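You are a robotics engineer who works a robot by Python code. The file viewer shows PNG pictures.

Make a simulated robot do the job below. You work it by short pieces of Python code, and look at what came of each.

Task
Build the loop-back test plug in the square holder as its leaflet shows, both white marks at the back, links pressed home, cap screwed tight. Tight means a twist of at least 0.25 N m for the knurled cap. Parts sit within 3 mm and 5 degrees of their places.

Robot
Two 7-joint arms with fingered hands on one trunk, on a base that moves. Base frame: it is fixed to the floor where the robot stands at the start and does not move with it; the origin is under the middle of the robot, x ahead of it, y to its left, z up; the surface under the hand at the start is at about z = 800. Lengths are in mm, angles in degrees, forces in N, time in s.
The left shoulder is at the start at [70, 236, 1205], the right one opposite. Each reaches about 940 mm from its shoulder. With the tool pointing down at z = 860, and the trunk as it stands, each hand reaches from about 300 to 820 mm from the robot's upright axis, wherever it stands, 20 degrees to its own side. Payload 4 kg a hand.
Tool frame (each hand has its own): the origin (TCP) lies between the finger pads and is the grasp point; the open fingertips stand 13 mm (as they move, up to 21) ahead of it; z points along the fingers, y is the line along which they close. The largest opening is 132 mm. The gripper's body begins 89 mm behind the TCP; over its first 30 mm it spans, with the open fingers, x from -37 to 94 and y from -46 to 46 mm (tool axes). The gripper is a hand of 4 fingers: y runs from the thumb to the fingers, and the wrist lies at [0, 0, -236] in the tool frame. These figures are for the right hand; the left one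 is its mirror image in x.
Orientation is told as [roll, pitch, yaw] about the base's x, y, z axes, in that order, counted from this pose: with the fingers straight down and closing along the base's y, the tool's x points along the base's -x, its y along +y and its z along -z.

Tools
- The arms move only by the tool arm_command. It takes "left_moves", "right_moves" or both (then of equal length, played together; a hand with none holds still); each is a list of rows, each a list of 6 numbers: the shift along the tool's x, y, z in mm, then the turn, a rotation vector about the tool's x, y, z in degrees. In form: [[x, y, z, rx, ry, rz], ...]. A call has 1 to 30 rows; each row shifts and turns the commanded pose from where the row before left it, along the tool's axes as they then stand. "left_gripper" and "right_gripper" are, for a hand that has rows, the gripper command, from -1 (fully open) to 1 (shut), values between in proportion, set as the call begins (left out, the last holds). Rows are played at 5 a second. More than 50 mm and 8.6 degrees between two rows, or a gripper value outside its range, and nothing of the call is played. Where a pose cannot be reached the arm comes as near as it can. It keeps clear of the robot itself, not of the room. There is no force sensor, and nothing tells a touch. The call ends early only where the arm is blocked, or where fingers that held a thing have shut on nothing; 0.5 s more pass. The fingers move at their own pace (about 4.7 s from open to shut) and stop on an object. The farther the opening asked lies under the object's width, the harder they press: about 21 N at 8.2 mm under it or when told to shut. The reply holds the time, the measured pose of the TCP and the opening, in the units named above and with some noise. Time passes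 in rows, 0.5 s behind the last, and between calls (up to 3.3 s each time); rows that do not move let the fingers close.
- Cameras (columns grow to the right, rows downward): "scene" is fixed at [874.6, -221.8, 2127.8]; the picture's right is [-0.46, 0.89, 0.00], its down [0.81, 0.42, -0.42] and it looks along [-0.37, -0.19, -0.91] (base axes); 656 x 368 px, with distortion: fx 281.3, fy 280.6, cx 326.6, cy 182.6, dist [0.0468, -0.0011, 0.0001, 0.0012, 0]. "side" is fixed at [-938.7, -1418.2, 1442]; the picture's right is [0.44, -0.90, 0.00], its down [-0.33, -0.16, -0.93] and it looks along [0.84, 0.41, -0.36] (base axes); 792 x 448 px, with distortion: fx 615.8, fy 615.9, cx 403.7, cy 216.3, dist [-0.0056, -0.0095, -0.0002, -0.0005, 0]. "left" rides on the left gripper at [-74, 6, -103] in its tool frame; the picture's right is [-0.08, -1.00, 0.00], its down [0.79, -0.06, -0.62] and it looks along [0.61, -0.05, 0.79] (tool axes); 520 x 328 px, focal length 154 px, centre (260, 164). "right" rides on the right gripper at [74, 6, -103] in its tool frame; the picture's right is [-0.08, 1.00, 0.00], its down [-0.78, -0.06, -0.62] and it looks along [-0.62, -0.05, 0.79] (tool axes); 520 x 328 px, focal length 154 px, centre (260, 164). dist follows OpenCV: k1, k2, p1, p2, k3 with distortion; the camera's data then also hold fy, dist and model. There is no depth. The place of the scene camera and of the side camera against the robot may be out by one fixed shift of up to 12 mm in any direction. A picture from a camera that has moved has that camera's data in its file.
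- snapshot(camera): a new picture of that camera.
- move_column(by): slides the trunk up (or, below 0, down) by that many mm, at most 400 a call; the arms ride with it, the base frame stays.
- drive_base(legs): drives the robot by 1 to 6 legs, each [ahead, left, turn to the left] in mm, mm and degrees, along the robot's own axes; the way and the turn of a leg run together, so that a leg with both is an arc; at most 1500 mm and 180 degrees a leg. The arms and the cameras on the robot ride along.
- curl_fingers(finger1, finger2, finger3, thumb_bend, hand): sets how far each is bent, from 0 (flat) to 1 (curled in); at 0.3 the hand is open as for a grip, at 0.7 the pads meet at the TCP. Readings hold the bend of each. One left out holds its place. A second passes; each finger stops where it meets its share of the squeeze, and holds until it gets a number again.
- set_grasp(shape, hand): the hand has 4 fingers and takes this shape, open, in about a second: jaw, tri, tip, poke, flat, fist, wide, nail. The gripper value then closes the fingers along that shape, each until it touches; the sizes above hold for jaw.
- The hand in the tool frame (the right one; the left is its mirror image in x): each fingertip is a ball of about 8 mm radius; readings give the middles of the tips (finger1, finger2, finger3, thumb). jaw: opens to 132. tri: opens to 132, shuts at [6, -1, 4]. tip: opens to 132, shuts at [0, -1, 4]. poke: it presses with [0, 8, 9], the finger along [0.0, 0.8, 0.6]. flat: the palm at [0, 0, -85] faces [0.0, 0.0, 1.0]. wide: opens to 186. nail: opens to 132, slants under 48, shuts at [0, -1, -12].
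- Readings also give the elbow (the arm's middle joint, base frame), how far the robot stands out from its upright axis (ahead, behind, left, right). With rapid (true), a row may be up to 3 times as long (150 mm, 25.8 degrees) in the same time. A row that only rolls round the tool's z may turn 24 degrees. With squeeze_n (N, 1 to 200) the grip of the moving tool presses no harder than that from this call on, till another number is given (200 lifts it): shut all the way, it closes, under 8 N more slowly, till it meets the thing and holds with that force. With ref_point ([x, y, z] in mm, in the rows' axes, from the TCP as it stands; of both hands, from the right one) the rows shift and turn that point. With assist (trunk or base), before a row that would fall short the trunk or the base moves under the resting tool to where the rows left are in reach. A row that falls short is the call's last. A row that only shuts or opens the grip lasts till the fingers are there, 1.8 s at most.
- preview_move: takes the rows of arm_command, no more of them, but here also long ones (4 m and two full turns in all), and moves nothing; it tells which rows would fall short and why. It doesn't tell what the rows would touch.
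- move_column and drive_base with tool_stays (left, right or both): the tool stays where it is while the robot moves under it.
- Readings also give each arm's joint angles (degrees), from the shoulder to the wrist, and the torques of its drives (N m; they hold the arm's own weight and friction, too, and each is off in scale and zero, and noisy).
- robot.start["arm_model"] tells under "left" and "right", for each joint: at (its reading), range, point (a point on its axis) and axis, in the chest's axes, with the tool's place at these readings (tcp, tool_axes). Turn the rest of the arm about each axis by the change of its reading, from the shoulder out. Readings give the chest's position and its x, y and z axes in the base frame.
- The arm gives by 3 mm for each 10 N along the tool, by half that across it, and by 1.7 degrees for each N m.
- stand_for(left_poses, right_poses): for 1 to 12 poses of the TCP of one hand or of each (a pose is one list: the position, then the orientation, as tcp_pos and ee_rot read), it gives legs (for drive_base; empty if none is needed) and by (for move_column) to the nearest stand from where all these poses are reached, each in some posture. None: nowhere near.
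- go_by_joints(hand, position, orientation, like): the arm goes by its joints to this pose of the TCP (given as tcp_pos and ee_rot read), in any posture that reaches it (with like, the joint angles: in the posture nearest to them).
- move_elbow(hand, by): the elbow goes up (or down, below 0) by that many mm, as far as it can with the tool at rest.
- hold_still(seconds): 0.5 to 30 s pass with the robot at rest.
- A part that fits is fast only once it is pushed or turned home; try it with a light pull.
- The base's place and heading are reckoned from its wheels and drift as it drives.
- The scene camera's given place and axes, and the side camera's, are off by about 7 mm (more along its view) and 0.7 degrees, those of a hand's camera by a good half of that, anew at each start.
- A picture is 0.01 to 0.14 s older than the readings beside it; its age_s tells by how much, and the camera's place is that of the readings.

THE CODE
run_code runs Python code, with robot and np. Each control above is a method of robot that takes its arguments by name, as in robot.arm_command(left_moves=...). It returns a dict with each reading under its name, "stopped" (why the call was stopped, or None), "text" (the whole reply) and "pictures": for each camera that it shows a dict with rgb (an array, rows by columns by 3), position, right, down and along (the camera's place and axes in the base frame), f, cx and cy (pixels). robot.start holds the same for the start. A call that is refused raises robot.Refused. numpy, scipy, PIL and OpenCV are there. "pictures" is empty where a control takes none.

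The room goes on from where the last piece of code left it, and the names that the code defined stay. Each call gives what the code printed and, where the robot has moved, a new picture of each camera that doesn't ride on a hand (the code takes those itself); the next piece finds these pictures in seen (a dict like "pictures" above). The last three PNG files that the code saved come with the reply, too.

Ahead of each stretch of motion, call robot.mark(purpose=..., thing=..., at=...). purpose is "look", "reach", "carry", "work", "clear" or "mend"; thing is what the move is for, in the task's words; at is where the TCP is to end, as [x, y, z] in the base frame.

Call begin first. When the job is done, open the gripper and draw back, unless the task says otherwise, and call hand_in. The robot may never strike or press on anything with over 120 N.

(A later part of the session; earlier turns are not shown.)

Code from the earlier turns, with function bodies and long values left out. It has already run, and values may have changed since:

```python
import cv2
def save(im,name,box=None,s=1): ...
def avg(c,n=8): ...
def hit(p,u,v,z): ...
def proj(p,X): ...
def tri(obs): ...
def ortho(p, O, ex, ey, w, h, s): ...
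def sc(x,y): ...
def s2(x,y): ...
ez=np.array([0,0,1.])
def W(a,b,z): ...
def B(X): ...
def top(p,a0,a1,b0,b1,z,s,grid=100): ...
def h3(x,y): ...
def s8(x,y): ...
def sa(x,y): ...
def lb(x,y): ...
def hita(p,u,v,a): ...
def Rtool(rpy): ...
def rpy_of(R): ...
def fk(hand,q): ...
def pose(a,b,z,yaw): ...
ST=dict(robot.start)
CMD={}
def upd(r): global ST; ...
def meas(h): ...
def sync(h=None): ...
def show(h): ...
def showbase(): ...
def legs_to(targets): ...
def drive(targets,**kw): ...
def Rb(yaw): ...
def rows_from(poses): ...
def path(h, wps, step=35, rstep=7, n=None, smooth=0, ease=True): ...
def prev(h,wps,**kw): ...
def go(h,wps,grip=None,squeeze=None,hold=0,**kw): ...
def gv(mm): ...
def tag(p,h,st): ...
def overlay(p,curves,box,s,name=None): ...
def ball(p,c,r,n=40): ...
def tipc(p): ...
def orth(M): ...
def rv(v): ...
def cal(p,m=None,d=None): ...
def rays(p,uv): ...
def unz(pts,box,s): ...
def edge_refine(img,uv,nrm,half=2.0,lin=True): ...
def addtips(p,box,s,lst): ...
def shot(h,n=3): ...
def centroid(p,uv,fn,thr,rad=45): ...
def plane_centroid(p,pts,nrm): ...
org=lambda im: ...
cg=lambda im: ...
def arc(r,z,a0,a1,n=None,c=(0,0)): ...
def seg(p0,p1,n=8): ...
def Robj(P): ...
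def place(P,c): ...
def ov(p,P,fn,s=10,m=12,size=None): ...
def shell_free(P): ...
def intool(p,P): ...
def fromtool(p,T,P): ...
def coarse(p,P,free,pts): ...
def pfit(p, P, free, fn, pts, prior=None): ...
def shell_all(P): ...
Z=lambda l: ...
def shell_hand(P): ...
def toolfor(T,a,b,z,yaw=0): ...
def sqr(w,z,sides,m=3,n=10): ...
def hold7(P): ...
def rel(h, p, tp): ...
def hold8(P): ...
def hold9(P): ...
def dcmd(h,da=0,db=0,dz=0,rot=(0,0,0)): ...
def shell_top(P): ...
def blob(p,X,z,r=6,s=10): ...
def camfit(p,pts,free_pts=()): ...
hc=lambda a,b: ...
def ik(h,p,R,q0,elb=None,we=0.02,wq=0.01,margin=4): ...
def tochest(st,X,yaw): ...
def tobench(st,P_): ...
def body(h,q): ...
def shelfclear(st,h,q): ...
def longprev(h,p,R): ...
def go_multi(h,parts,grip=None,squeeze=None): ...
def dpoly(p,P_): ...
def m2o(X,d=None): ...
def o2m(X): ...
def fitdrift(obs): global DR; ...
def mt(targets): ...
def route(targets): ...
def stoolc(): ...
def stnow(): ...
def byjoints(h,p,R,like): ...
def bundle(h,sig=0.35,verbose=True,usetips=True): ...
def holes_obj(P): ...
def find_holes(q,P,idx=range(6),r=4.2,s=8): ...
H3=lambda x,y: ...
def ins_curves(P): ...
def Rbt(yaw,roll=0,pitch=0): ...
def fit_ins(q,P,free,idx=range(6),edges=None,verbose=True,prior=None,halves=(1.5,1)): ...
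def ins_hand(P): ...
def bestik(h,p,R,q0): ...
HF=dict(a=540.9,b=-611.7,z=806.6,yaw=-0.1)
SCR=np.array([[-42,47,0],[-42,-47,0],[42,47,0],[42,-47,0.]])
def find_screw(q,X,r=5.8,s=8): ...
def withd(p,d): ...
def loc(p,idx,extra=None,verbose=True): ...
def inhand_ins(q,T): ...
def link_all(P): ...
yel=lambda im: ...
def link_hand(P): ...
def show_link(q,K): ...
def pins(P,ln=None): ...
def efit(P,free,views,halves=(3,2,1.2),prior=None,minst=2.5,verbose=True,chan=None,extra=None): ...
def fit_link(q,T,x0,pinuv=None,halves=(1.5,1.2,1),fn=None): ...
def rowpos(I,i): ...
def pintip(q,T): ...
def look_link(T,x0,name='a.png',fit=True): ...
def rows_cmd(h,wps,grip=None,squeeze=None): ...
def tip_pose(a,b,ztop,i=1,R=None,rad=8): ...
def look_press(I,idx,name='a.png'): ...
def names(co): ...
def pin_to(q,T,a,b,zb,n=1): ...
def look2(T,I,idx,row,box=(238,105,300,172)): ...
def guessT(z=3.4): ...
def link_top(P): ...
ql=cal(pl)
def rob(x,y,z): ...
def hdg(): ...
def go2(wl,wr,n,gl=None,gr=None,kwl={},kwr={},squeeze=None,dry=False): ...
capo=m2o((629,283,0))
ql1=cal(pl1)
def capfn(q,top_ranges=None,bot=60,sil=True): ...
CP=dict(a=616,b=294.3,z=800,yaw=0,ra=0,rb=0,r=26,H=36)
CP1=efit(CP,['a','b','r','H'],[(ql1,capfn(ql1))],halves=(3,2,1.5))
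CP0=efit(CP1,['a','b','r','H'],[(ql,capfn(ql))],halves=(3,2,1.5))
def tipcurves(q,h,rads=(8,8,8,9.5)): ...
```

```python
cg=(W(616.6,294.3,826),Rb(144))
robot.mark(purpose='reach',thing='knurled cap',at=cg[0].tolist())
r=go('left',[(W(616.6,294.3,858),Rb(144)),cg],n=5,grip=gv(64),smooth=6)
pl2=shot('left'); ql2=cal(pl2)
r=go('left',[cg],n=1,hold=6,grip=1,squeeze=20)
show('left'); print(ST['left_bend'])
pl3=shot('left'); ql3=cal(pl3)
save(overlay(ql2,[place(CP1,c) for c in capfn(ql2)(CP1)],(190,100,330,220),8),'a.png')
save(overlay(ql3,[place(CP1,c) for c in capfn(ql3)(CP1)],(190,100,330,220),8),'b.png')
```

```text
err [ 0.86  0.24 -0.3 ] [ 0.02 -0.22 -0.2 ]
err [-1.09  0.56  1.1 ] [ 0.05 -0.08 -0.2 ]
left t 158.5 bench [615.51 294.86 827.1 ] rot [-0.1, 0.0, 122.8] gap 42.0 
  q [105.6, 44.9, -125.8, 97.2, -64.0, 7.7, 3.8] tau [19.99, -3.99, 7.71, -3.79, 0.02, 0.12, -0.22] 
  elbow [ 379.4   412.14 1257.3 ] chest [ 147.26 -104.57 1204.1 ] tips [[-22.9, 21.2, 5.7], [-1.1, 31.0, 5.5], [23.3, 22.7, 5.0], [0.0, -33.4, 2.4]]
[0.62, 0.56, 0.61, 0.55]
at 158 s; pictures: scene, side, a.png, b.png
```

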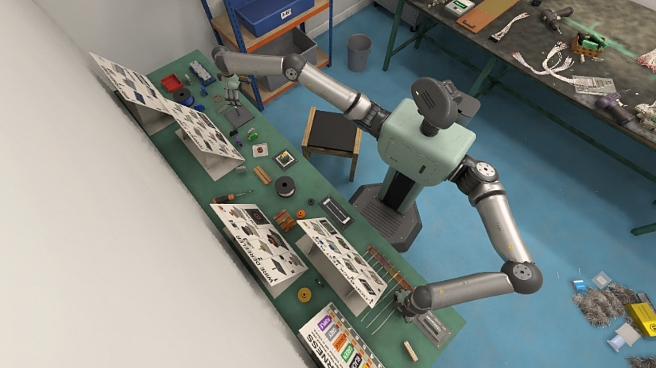

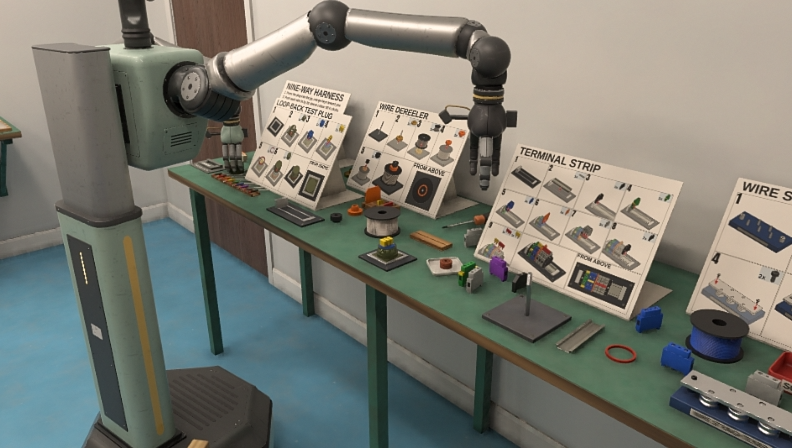

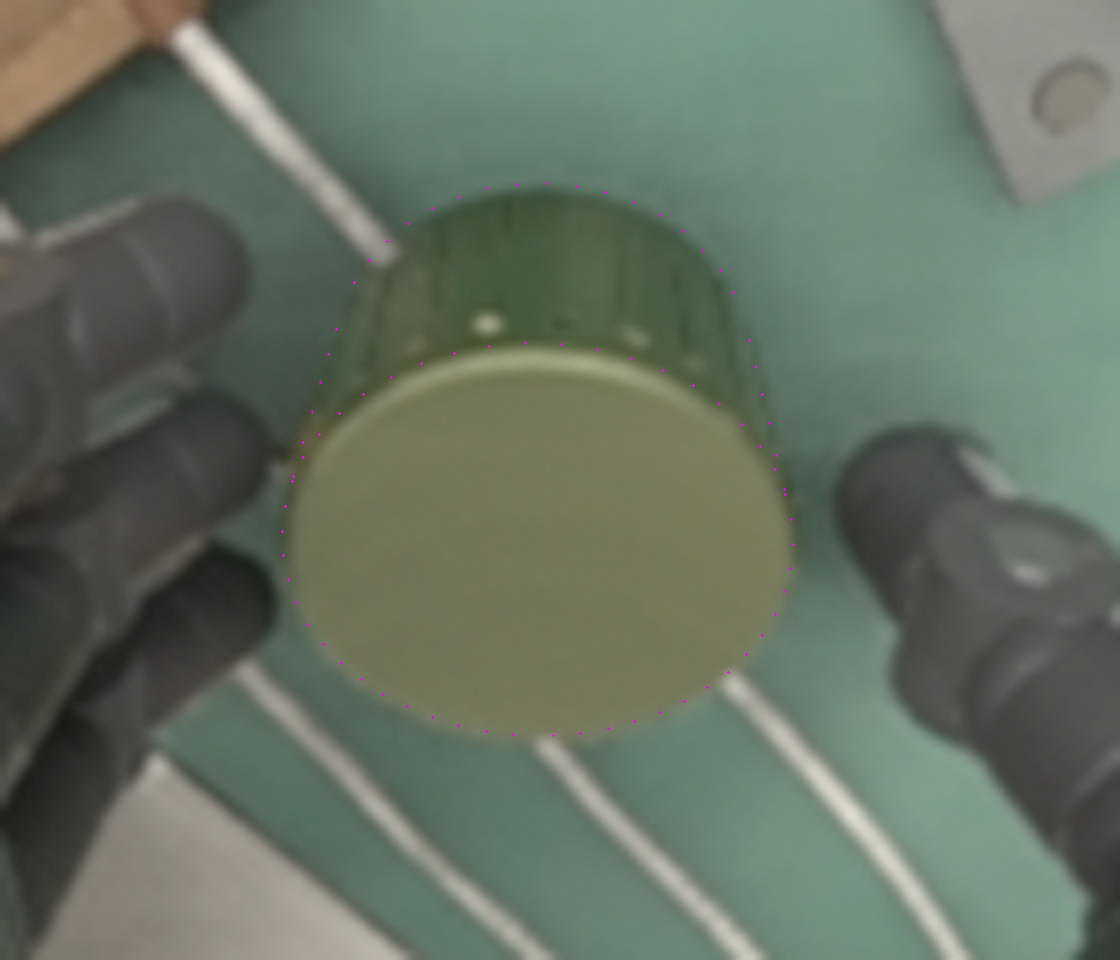

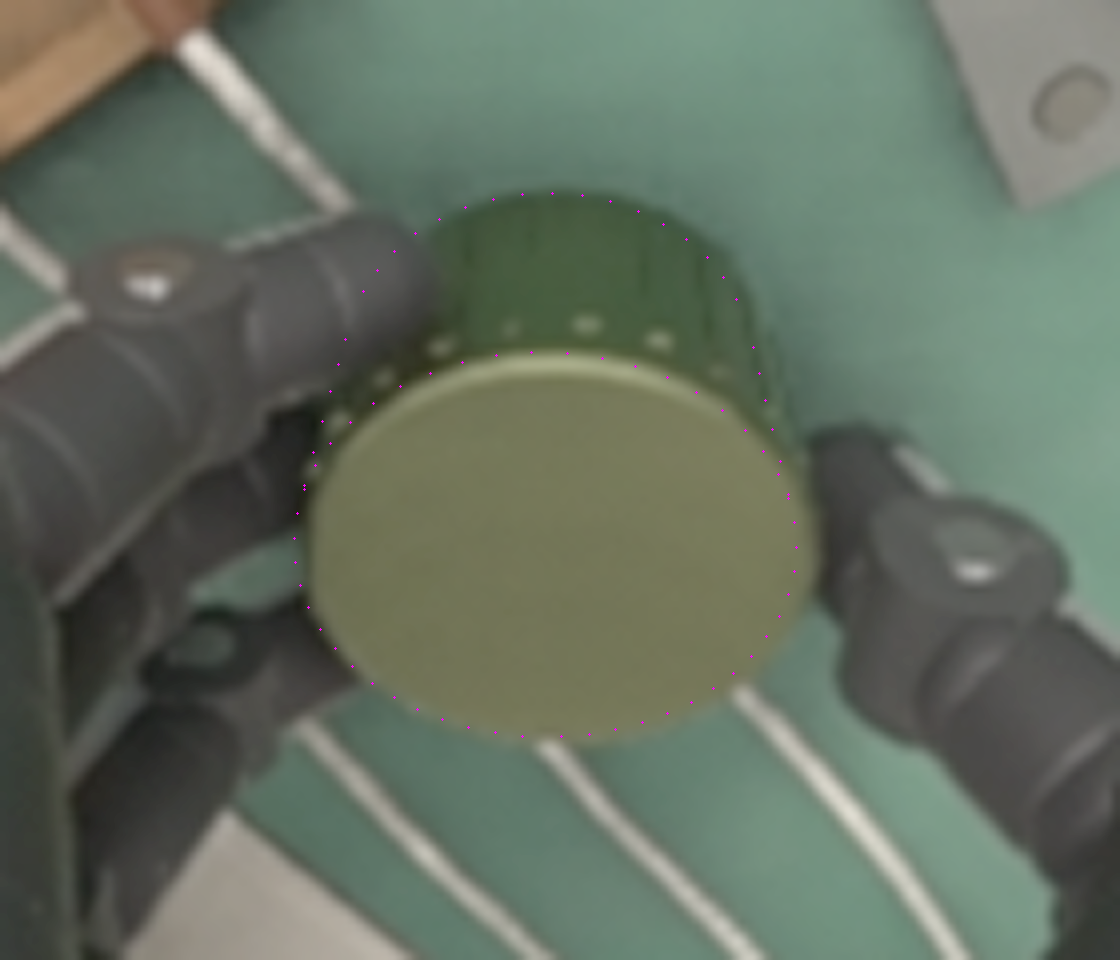

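```python
carry=(rob(330,100,1150),Rb(hdg()+134))
robot.mark(purpose='carry',thing='knurled cap',at=carry[0].tolist())
r=go('left',[dcmd('left',0,0,25)],n=3)
pl4=shot('left'); ql4=cal(pl4); print(ST['left_fingertips'],ST['left_joint torques'])
save(cv2.resize(pl4['rgb'],None,fx=2.5,fy=2.5,interpolation=cv2.INTER_CUBIC),'a.png')
wl=[(W(585,280,930),Rb(144)),carry]
prev('left',wl,n=13,smooth=40);
```

```text
err [ 1.94 -0.63  0.7 ] [-0.03 -0.14 -0.2 ]
[[-22.9, 21.2, 5.7], [-1.1, 31.0, 5.5], [23.3, 22.7, 5.0], [0.0, -33.4, 2.4]] [19.55, -3.74, 8.6, -3.55, 0.07, 0.13, -0.2]
13 every row is in reach
left fingertips at the last pose, as now bent (base frame): [[413.0, -103.0, 1145.0], [417.0, -128.0, 1145.0], [438.0, -142.0, 1145.0], [471.0, -92.0, 1147.0]]
at 160 s; pictures: scene, side, a.png
```

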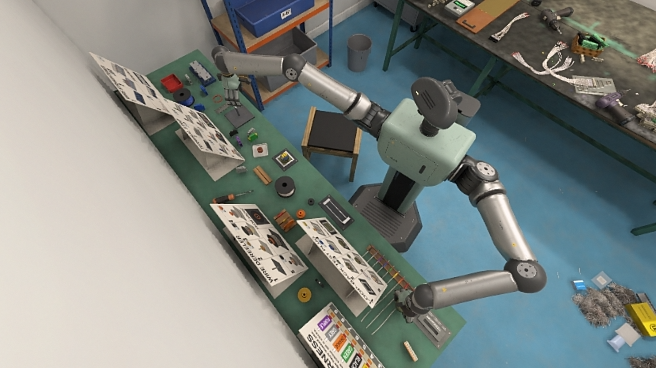

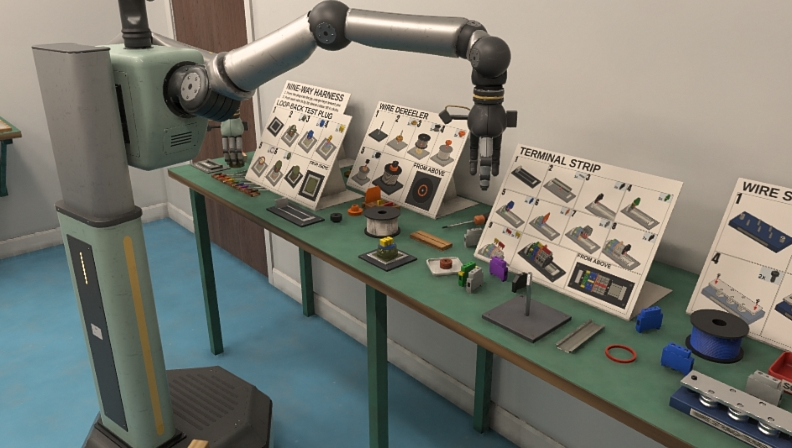

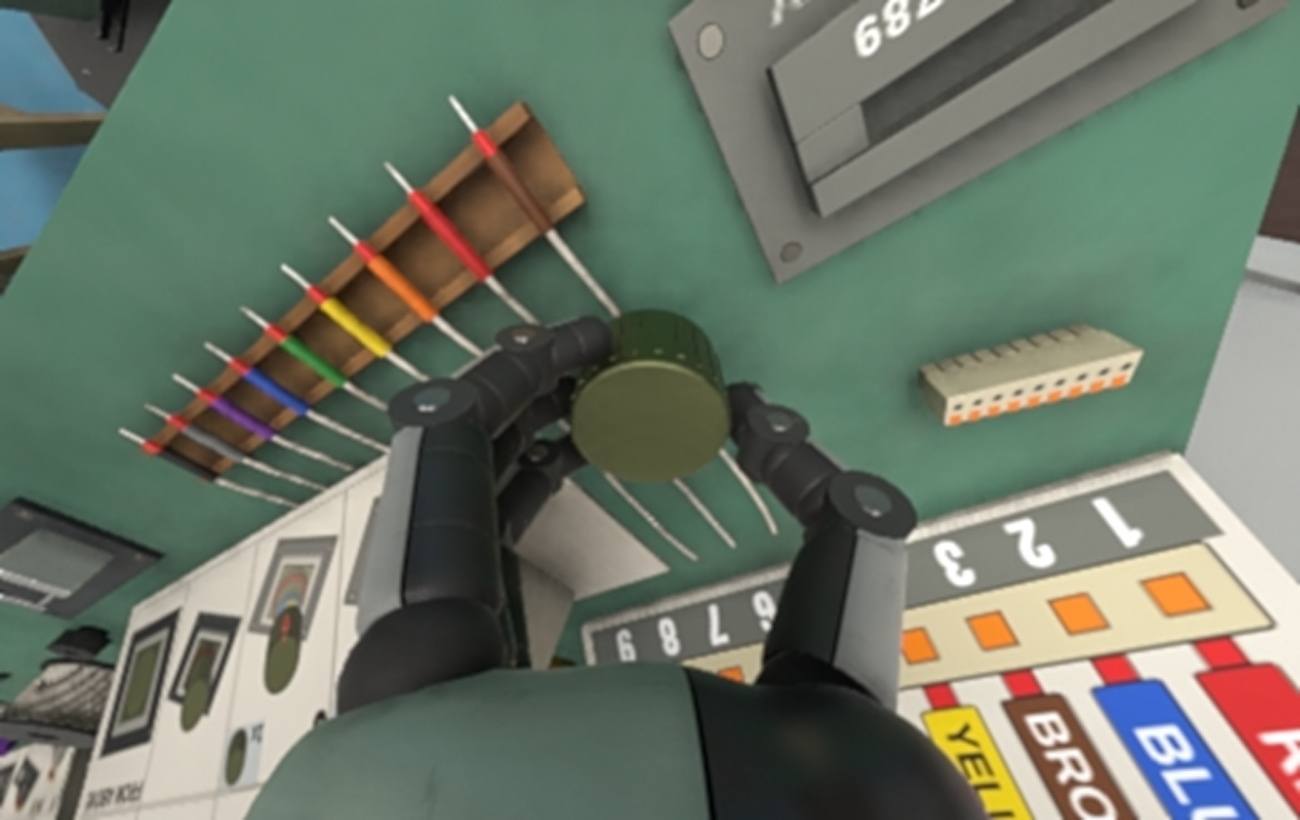

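```python
r=go('left',wl,n=13,smooth=40)
show('left'); showbase()
pl5=shot('left'); ql5=cal(pl5)
save(overlay(ql5,stoolc(),(0,0,520,328),2.5),'a.png')
route([(318,-335,0)])
```

```text
err [0.47 1.59 0.4 ] [ 0.11 -0.17  0.2 ]
left t 162.8 bench [ 453.14   57.08 1150.4 ] rot [-0.2, 0.0, 124.0] gap 42.0 
  q [151.0, 31.4, -103.5, 129.8, -68.9, 51.4, 56.2] tau [10.65, -2.4, 4.37, -8.1, 0.16, -0.03, -0.1] 
  elbow [ 295.71  319.6  1473.5 ] chest [ 146.84 -106.55 1205.1 ] tips [[-22.9, 21.2, 5.7], [-1.1, 31.0, 5.5], [23.3, 22.7, 5.0], [0.0, -33.4, 2.4]]
base [ 143.28 -104.82] heading(bench) 10.8 stands out [394.0, 288.0, 458.0, 902.0] trunk [-685.0, 255.0]
[ 140. -231.  -10.] end [ 318. -335.] 0 min stool,shelf,rear,armshelf,-max a low,leg,bucket [  26. 1003.  843.  519. -641.   25. 1271.]
at 163 s; pictures: scene, side, a.png
```

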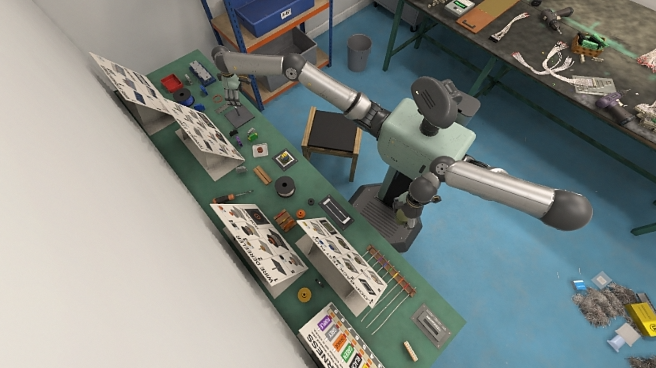

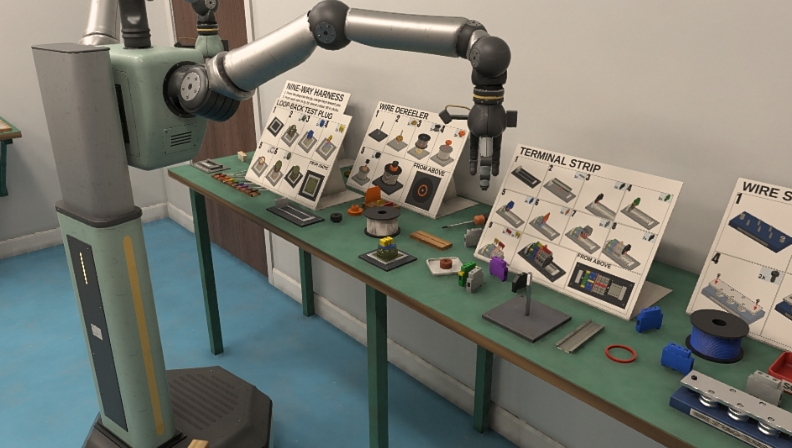

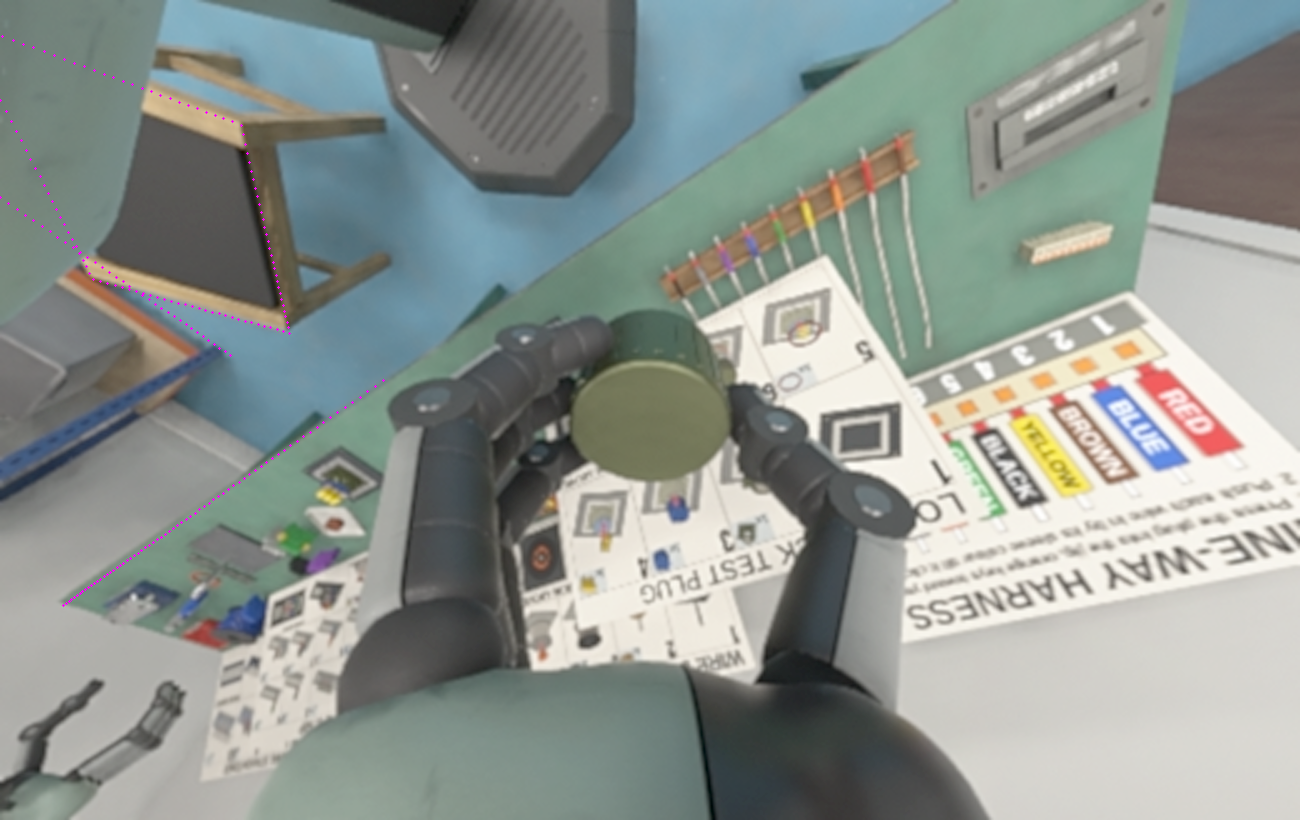

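```python
for nme,uv in dict(midleg=(499,286),rightleg=(318,413),leftleg=(801,76),stool1=(385,123),stool2=(383,255)).items():
    print(nme,o2m(B(hit(ql5,(uv[0]+.5)/2.5-.5,(uv[1]+.5)/2.5-.5,0))))
im=top(ql5,-50,650,-950,300,0,1.0); save(im,'a.png')
print(o2m(B(np.array([*ST['robot x, y, heading'][:2],0]))),stnow())
```

```text
midleg [ 525.21 -585.57    0.  ]
rightleg [  509.63 -1625.86     0.  ]
leftleg [544.   436.55   0.  ]
stool1 [  53.61 -519.5     0.  ]
stool2 [ 258.39 -823.41    0.  ]
[ 158.29 -117.77    0.  ] (np.float64(161.82583426408615), np.float64(-119.55945342359132), np.float64(9.993545199416513), np.float64(1205.1))
at 163 s; pictures: a.png
```

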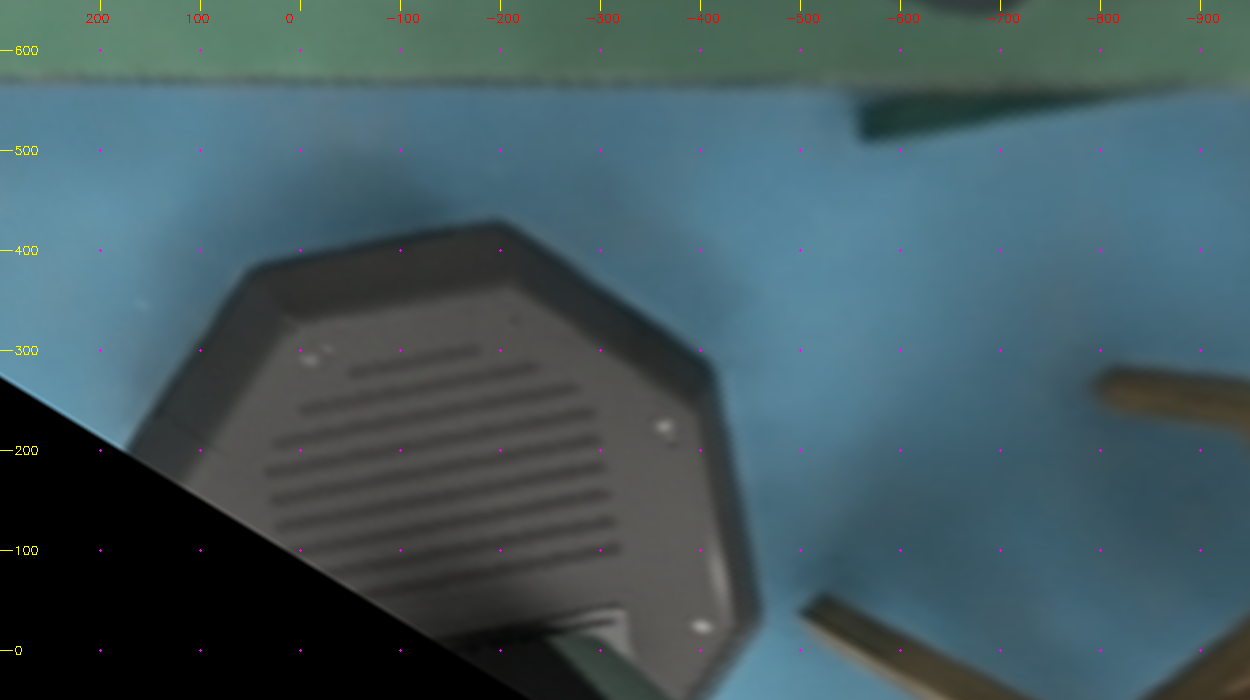

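```python
robot.mark(purpose='reach',thing='red ring',at=W(*m2o((586,-1237,814))).tolist())
r=drive(mt([(318,-335,0)])); print(r['stopped'],r['text'][:300])
pr2=shot('right'); qr2=cal(pr2); pl6=shot('left'); ql6=cal(pl6)
ringc=lambda X,r_=27.5: np.array([W(X[0]+r_*np.cos(t),X[1]+r_*np.sin(t),802) for t in np.linspace(0,6.28,40)])
save(overlay(qr2,stoolc()+[ringc(m2o((586,-1237,0)))],(0,0,520,328),2.5),'a.png')
save(overlay(ql6,stoolc()+[place(HF,SCR)],(0,0,520,328),2.5),'b.png')
show('right'); show('left'); print(stnow())
```

```text
base [ 309.9  -329.31] heading(bench) 0.8999999999999986 stands out [395.0, 288.0, 456.0, 905.0] trunk [-685.0, 255.0]
None time: 165.1
left_tcp_pos: [523.2, -442.0, 1150.0]
left_ee_rot: [-0.2, -0.1, 114.1]
left_finger_gap: 41.7
left_shape: jaw
left_bend: [0.62, 0.56, 0.61, 0.55]
left_fingertips: [[-22.9, 21.2, 5.7], [-1.1, 31.0, 5.5], [23.3, 22.7, 5.0], [0.0, -33.4, 2.4]]
left_joint angles: [150.9, 31.3, -103.5, 129.7, 
right t 165.1 bench [  595.03 -1177.04  1071.9 ] rot [-0.1, 0.2, -80.0] gap 74.1 
  q [-24.5, 125.1, -43.1, 44.3, -53.6, 71.1, 33.7] tau [6.89, 28.45, -0.55, -5.21, -0.08, -0.01, 0.03] 
  elbow [ 488.1  -859.68 1365.2 ] chest [ 317.79 -333.14 1205.4 ] tips [[23.5, 45.4, 5.3], [0.2, 44.0, 6.4], [-22.3, 44.6, 5.1], [-0.1, -46.9, 2.2]]
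left t 165.1 bench [ 646.85 -225.14 1150.  ] rot [-0.2, -0.1, 114.1] gap 41.7 
  q [150.9, 31.3, -103.5, 129.7, -68.9, 51.4, 56.2] tau [11.32, -1.25, 5.4, -7.78, -0.02, 0.12, -0.2] 
  elbow [ 533.33   64.73 1474.7 ] chest [ 317.79 -333.14 1205.4 ] tips [[-22.9, 21.2, 5.7], [-1.1, 31.0, 5.5], [23.3, 22.7, 5.0], [0.0, -33.4, 2.4]]
(np.float64(329.6010359352356), np.float64(-348.508971230913), np.float64(0.23745328532171395), np.float64(1205.4))
at 165 s; pictures: scene, side, a.png, b.png
```

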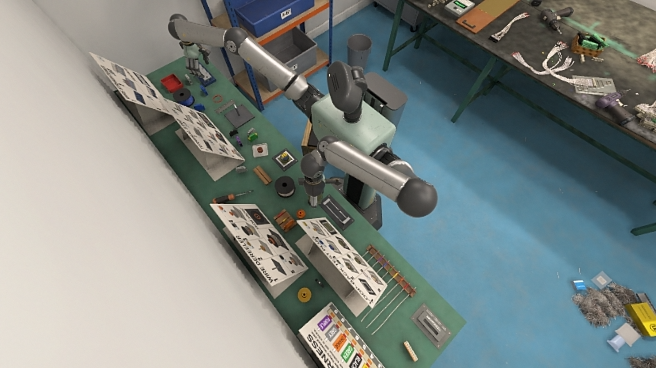

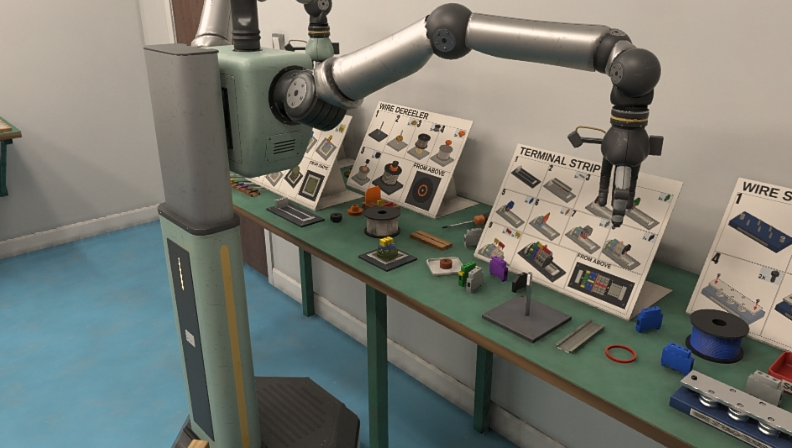

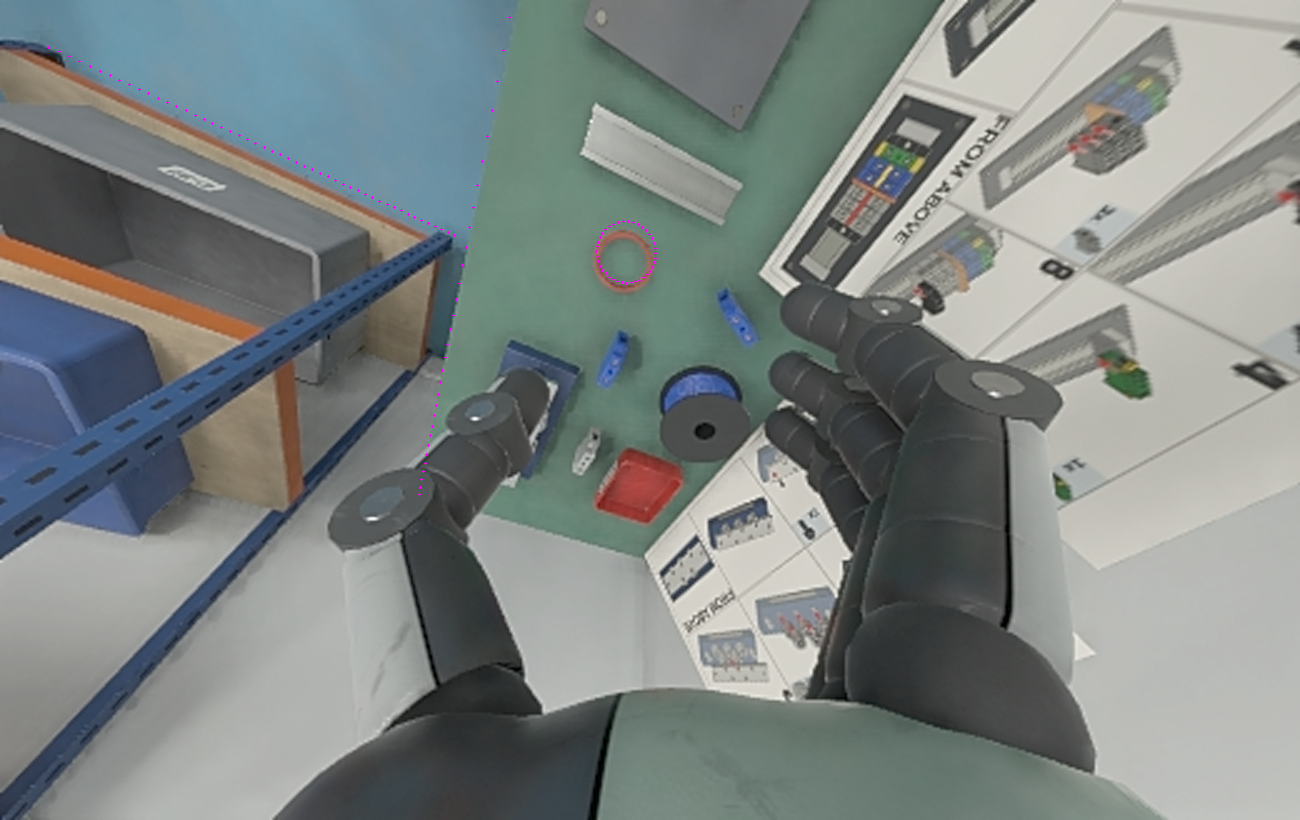

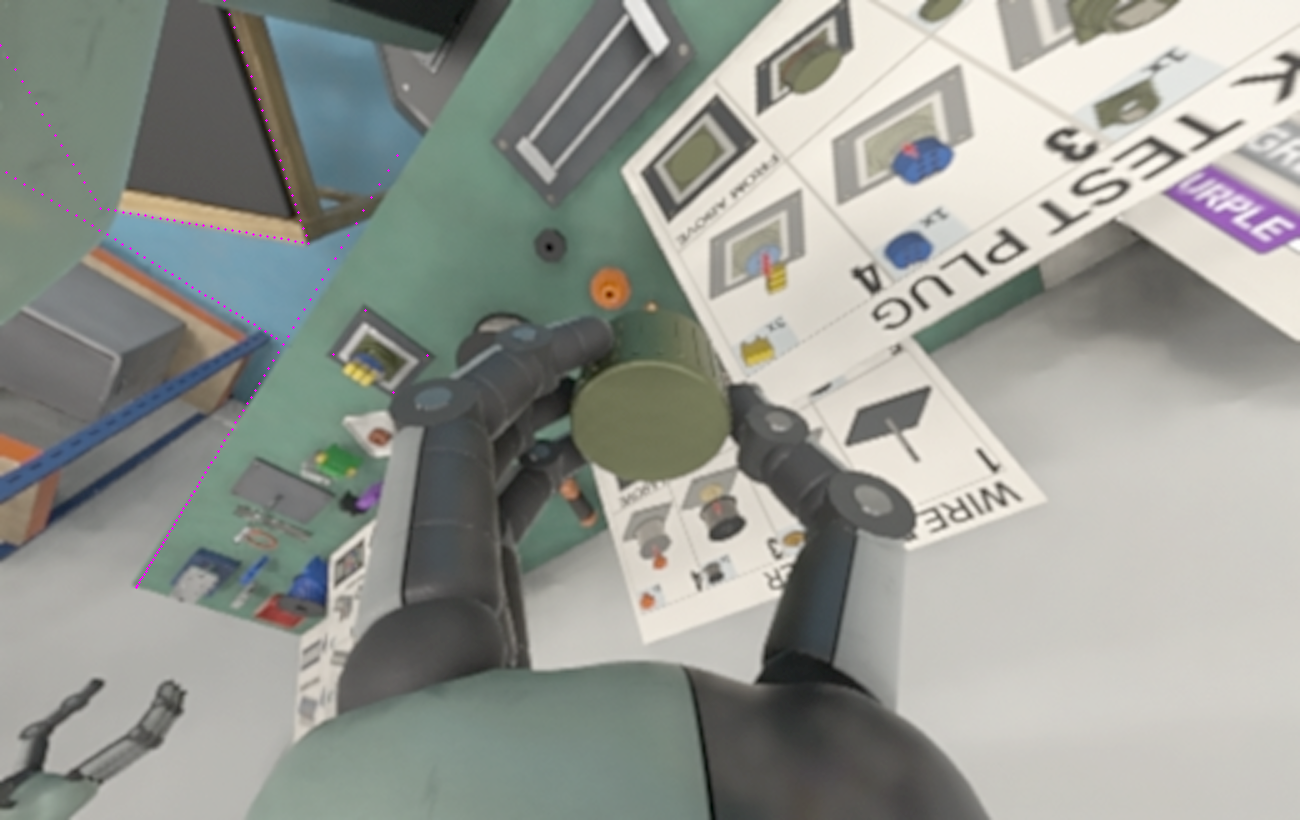

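```python
print('leaflet corner',B(hit(ql6,622.5/2.5-.5,171.5/2.5-.5,800)))
def ringfn(q,ranges=((0,350),)):
    # silhouettes of a torus (centre radius R, cord radius rho) whose mid-plane is at z
    def fn(P):
        cam=Robj(P).T@(B(q['position'])-np.array([P['a'],P['b'],P['z']])); o=[]
        for a0,a1 in ranges:
            t=np.radians(np.linspace(a0,a1,max(3,int((a1-a0)/8)))); c=np.c_[P['R']*np.cos(t),P['R']*np.sin(t),0*t]; tg=np.c_[-np.sin(t),np.cos(t),0*t]
            n=np.cross(tg,cam-c); n/=np.linalg.norm(n,axis=1)[:,None]; o+=[c+P['rho']*n,c-P['rho']*n]
        return o
    return fn
X0=B(hit(qr2,624.5/2.5-.5,261.5/2.5-.5,802)); print(X0)
red=lambda im: im[...,0]-im[...,1]
RG=dict(a=X0[0],b=X0[1],z=802.2,yaw=0,ra=0,rb=0,R=25.5,rho=2.2)
RG1=efit(RG,['a','b','R'],[(qr2,ringfn(qr2))],halves=(1.2,1),chan=red)
save(overlay(qr2,[place(RG1,c) for c in ringfn(qr2)(RG1)],(225,80,275,130),20),'a.png')
cc=B(np.array(ST['chest position'])); print(np.hypot(RG1['a']-cc[0],RG1['b']-cc[1]))
for zc in (1110,1090,1070):
    print(zc,[bestik('right',*tochest((cc[0],cc[1],hdg(),zc),(RG1['a'],RG1['b'],z),-60),[-48,112,-48,30,20,73,35]) for z in (880,813)])
```

```text
leaflet corner [ 602.81 -222.77  800.  ]
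[  587.86 -1225.09   802.  ]
a=587.63(0.20) b=-1226.51(0.21) R=25.17(0.15) n 86 med px 0.40
933.2343785028145
1110 [([-39, 114, -49, 36, 2, 73, 78], 0.0, 27), ([-52, 110, -37, 34, 0, 68, 77], 0.0, 14)]
1090 [([-37, 116, -52, 36, 4, 74, 80], 0.0, 29), ([-47, 111, -41, 36, 0, 69, 77], 0.0, 19)]
1070 [([-35, 117, -50, 35, -6, 76, 72], 0.0, 30), ([-43, 113, -45, 36, 0, 70, 77], 0.0, 23)]
at 165 s; pictures: a.png
```

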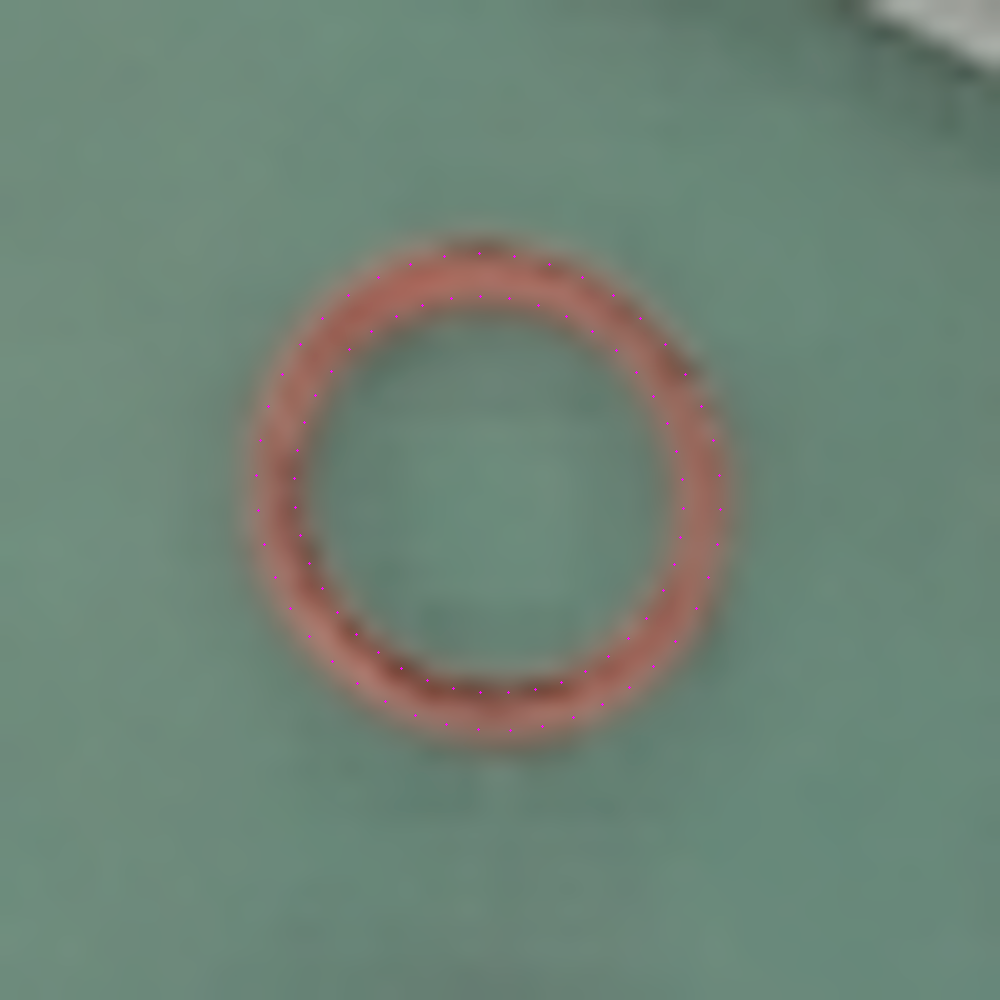

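```python
robot.mark(purpose='reach',thing='red ring',at=W(RG1['a'],RG1['b'],814).tolist())
r=upd(robot.move_column(by=-115)); sync(); print(r['stopped']); show('right')
Rg=Rbt(-60,0)
prev('right',[(W(RG1['a'],RG1['b'],880),Rg),(W(RG1['a'],RG1['b'],811),Rg)],n=8);
```

```text
None
right t 167.1 bench [  593.51 -1174.19   959.4 ] rot [-0.1, 0.0, -79.9] gap 74.1 
  q [-24.3, 125.1, -43.0, 44.3, -53.9, 70.9, 33.5] tau [6.11, 26.6, -0.05, -4.91, 0.14, -0.02, 0.11] 
  elbow [ 494.59 -856.76 1246.7 ] chest [ 316.7  -330.56 1090.6 ] tips [[23.5, 45.4, 5.3], [0.2, 44.0, 6.4], [-22.3, 44.6, 5.1], [-0.1, -46.9, 2.2]]
8 every row is in reach
right fingertips at the last pose, as now bent (base frame): [[149.0, -1326.0, 805.0], [151.0, -1349.0, 804.0], [156.0, -1372.0, 805.0], [62.0, -1363.0, 807.0]]
at 167 s; pictures: scene, side
```

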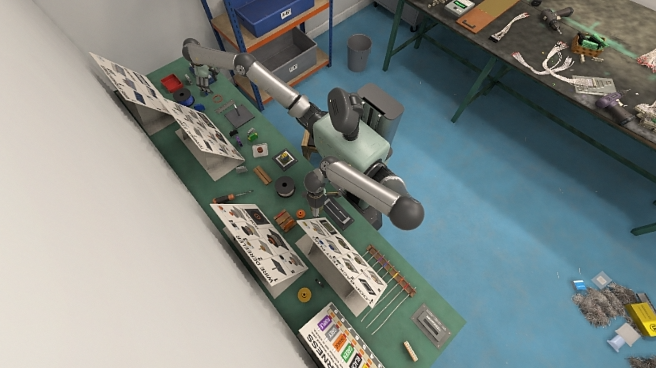

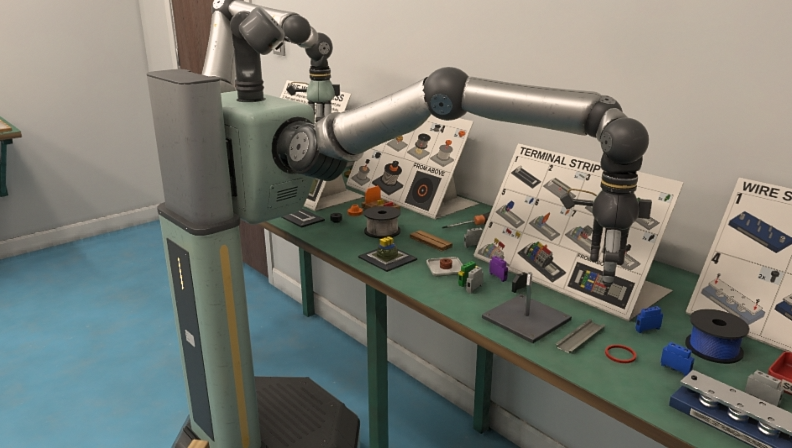

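```python
pr3=shot('right'); qr3=cal(pr3)
RG2=efit(RG1,['a','b','R','rho'],[(qr3,ringfn(qr3))],halves=(1.5,1.2,1),chan=red)
print('terminal',B(hit(qr2,722/2.5,292/2.5,800)),B(hit(qr2,622/2.5,333/2.5,800)))
r=go('right',[(W(RG2['a'],RG2['b']+4,885),Rg),(W(RG2['a'],RG2['b'],834),Rg)],n=6,smooth=15,grip=gv(62),squeeze=5)
show('right')
pr4=shot('right'); qr4=cal(pr4)
RG3=efit(dict(RG2,rho=2.3),['a','b','R'],[(qr4,ringfn(qr4))],halves=(2.2,1.5),chan=red)
RG3=efit(RG3,['a','b','R','rho'],[(qr4,ringfn(qr4))],halves=(1.5,1.2,1))
save(overlay(qr4,[place(RG3,c) for c in ringfn(qr4)(RG3)]+tipcurves(qr4,'right'),(195,85,345,185),8),'a.png')
overlay(avg('side',3),[],(570,290,680,380),10,'b.png')
```

```text
a=587.52(0.09) b=-1226.28(0.09) R=25.36(0.06) rho=2.56(0.06) n 86 med px 0.09
terminal [  688.69 -1209.47   800.  ] [  618.1  -1295.41   800.  ]
err [ 0.4  -3.93 -2.3 ] [-0.1  -0.02  0.2 ]
right t 168.9 bench [  587.92 -1230.22   831.7 ] rot [0.0, -0.1, -80.8] gap 62.2 
  q [-51.0, 110.8, -28.7, 28.3, -28.5, 72.6, 51.9] tau [6.57, 20.37, -1.17, -5.14, -0.08, -0.03, 0.03] 
  elbow [ 494.99 -891.31 1137.8 ] chest [ 316.84 -330.93 1090.6 ] tips [[23.0, 39.0, 4.8], [0.0, 38.9, 3.8], [-22.9, 38.8, 4.9], [-0.2, -41.4, 4.2]]
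a=587.73(0.05) b=-1227.80(0.06) R=25.33(0.04) n 86 med px 0.26
a=588.19(0.05) b=-1228.73(0.05) R=25.76(0.04) rho=1.73(0.03) n 84 med px 0.11
at 169 s; pictures: scene, side, a.png, b.png
```

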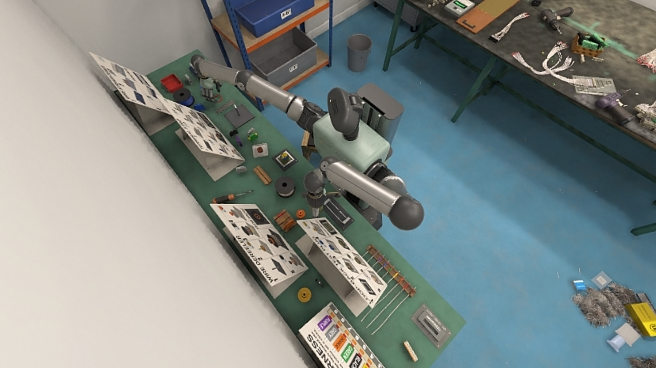

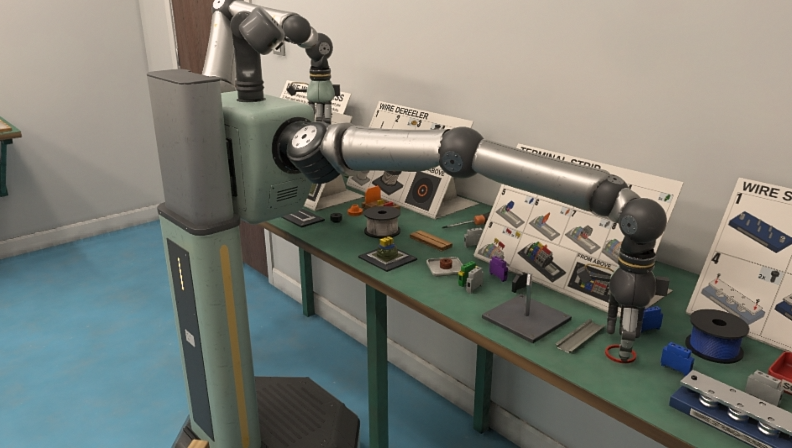

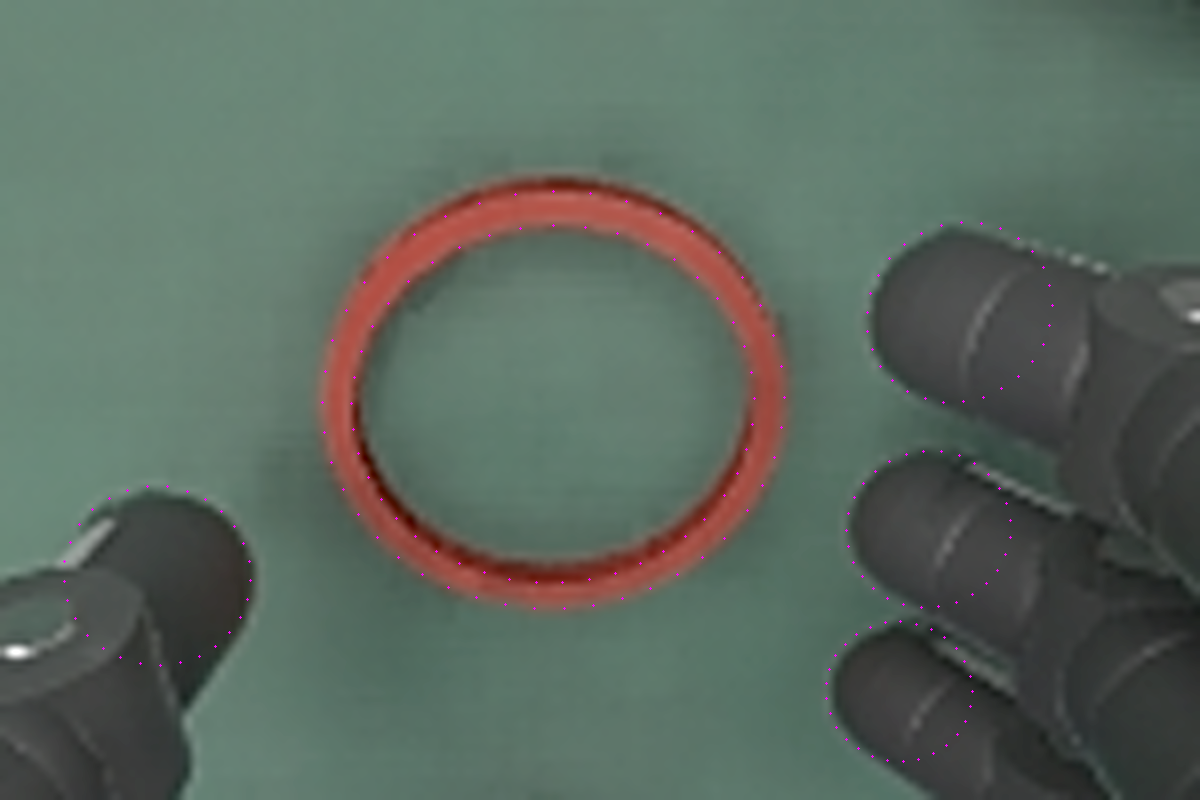

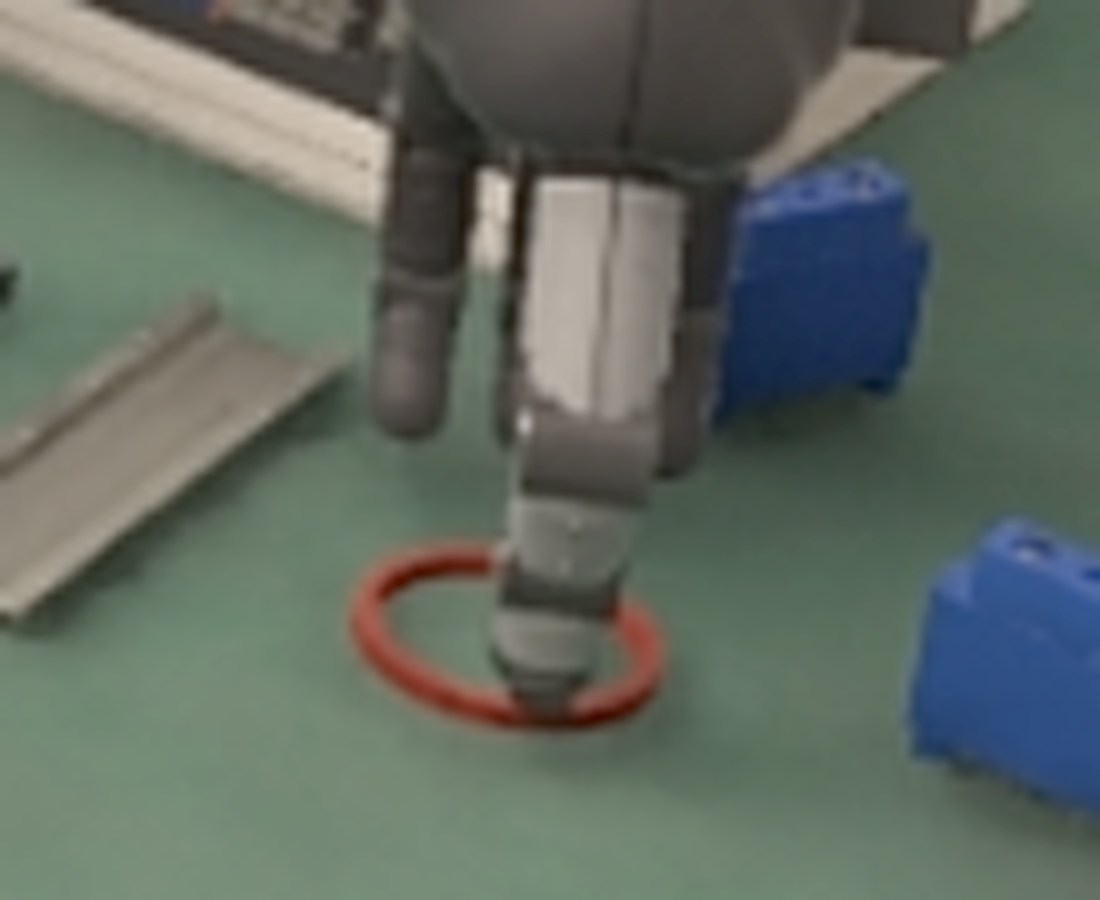

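```python
def gaskfn(q,outer=((-175,175),),inner=((-175,175),),bots=True):
    def fn(P):
        v=Robj(P).T@(B(q['position'])-np.array([P['a'],P['b'],P['z']])); az=np.degrees(np.arctan2(v[1],v[0]))
        A=lambda r_,z,a0,a1: arc(r_,z,az+a0,az+a1,n=max(3,int(abs(a1-a0)/7)))
        o=[A(P['Ro'],P['H'],*g) for g in outer]+[A(P['Ri'],P['H'],*g) for g in inner]
        if bots: o+=[A(P['Ro'],0,-25,25),A(P['Ri'],0,145,215)]
        return o
    return fn
GK=dict(a=587.8,b=-1227.9,z=800,yaw=0,ra=0,rb=0,Ro=27.5,Ri=23.6,H=4)
GK1=efit(GK,['a','b','Ro','Ri','H'],[(qr4,gaskfn(qr4))],halves=(1,0.8,0.8))
save(overlay(qr4,[place(GK1,c) for c in gaskfn(qr4)(GK1)],(228,100,300,168),15),'a.png')
print(intool(qr4,GK1)[0], B(CMD['right'][0]), B(pr4['tcp_cam']))
# height of the ring from the two views
G2=efit(GK1,['a','b','z','Ro','Ri'],[(qr4,gaskfn(qr4,bots=False)),(qr3,gaskfn(qr3,bots=False))],halves=(1,0.8))
```

```text
a=587.65(0.06) b=-1227.69(0.09) Ro=27.15(0.07) Ri=23.51(0.05) H=4.38(0.21) n 116 med px 0.10
[ 2.36  1.05 31.7 ] [  587.52 -1226.28   834.  ] [  585.4 -1228.4   832.4]
a=587.18(0.19) b=-1226.69(0.36) z=801.84(0.77) Ro=26.76(0.16) Ri=23.14(0.14) n 177 med px 0.18
at 169 s; pictures: a.png
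```

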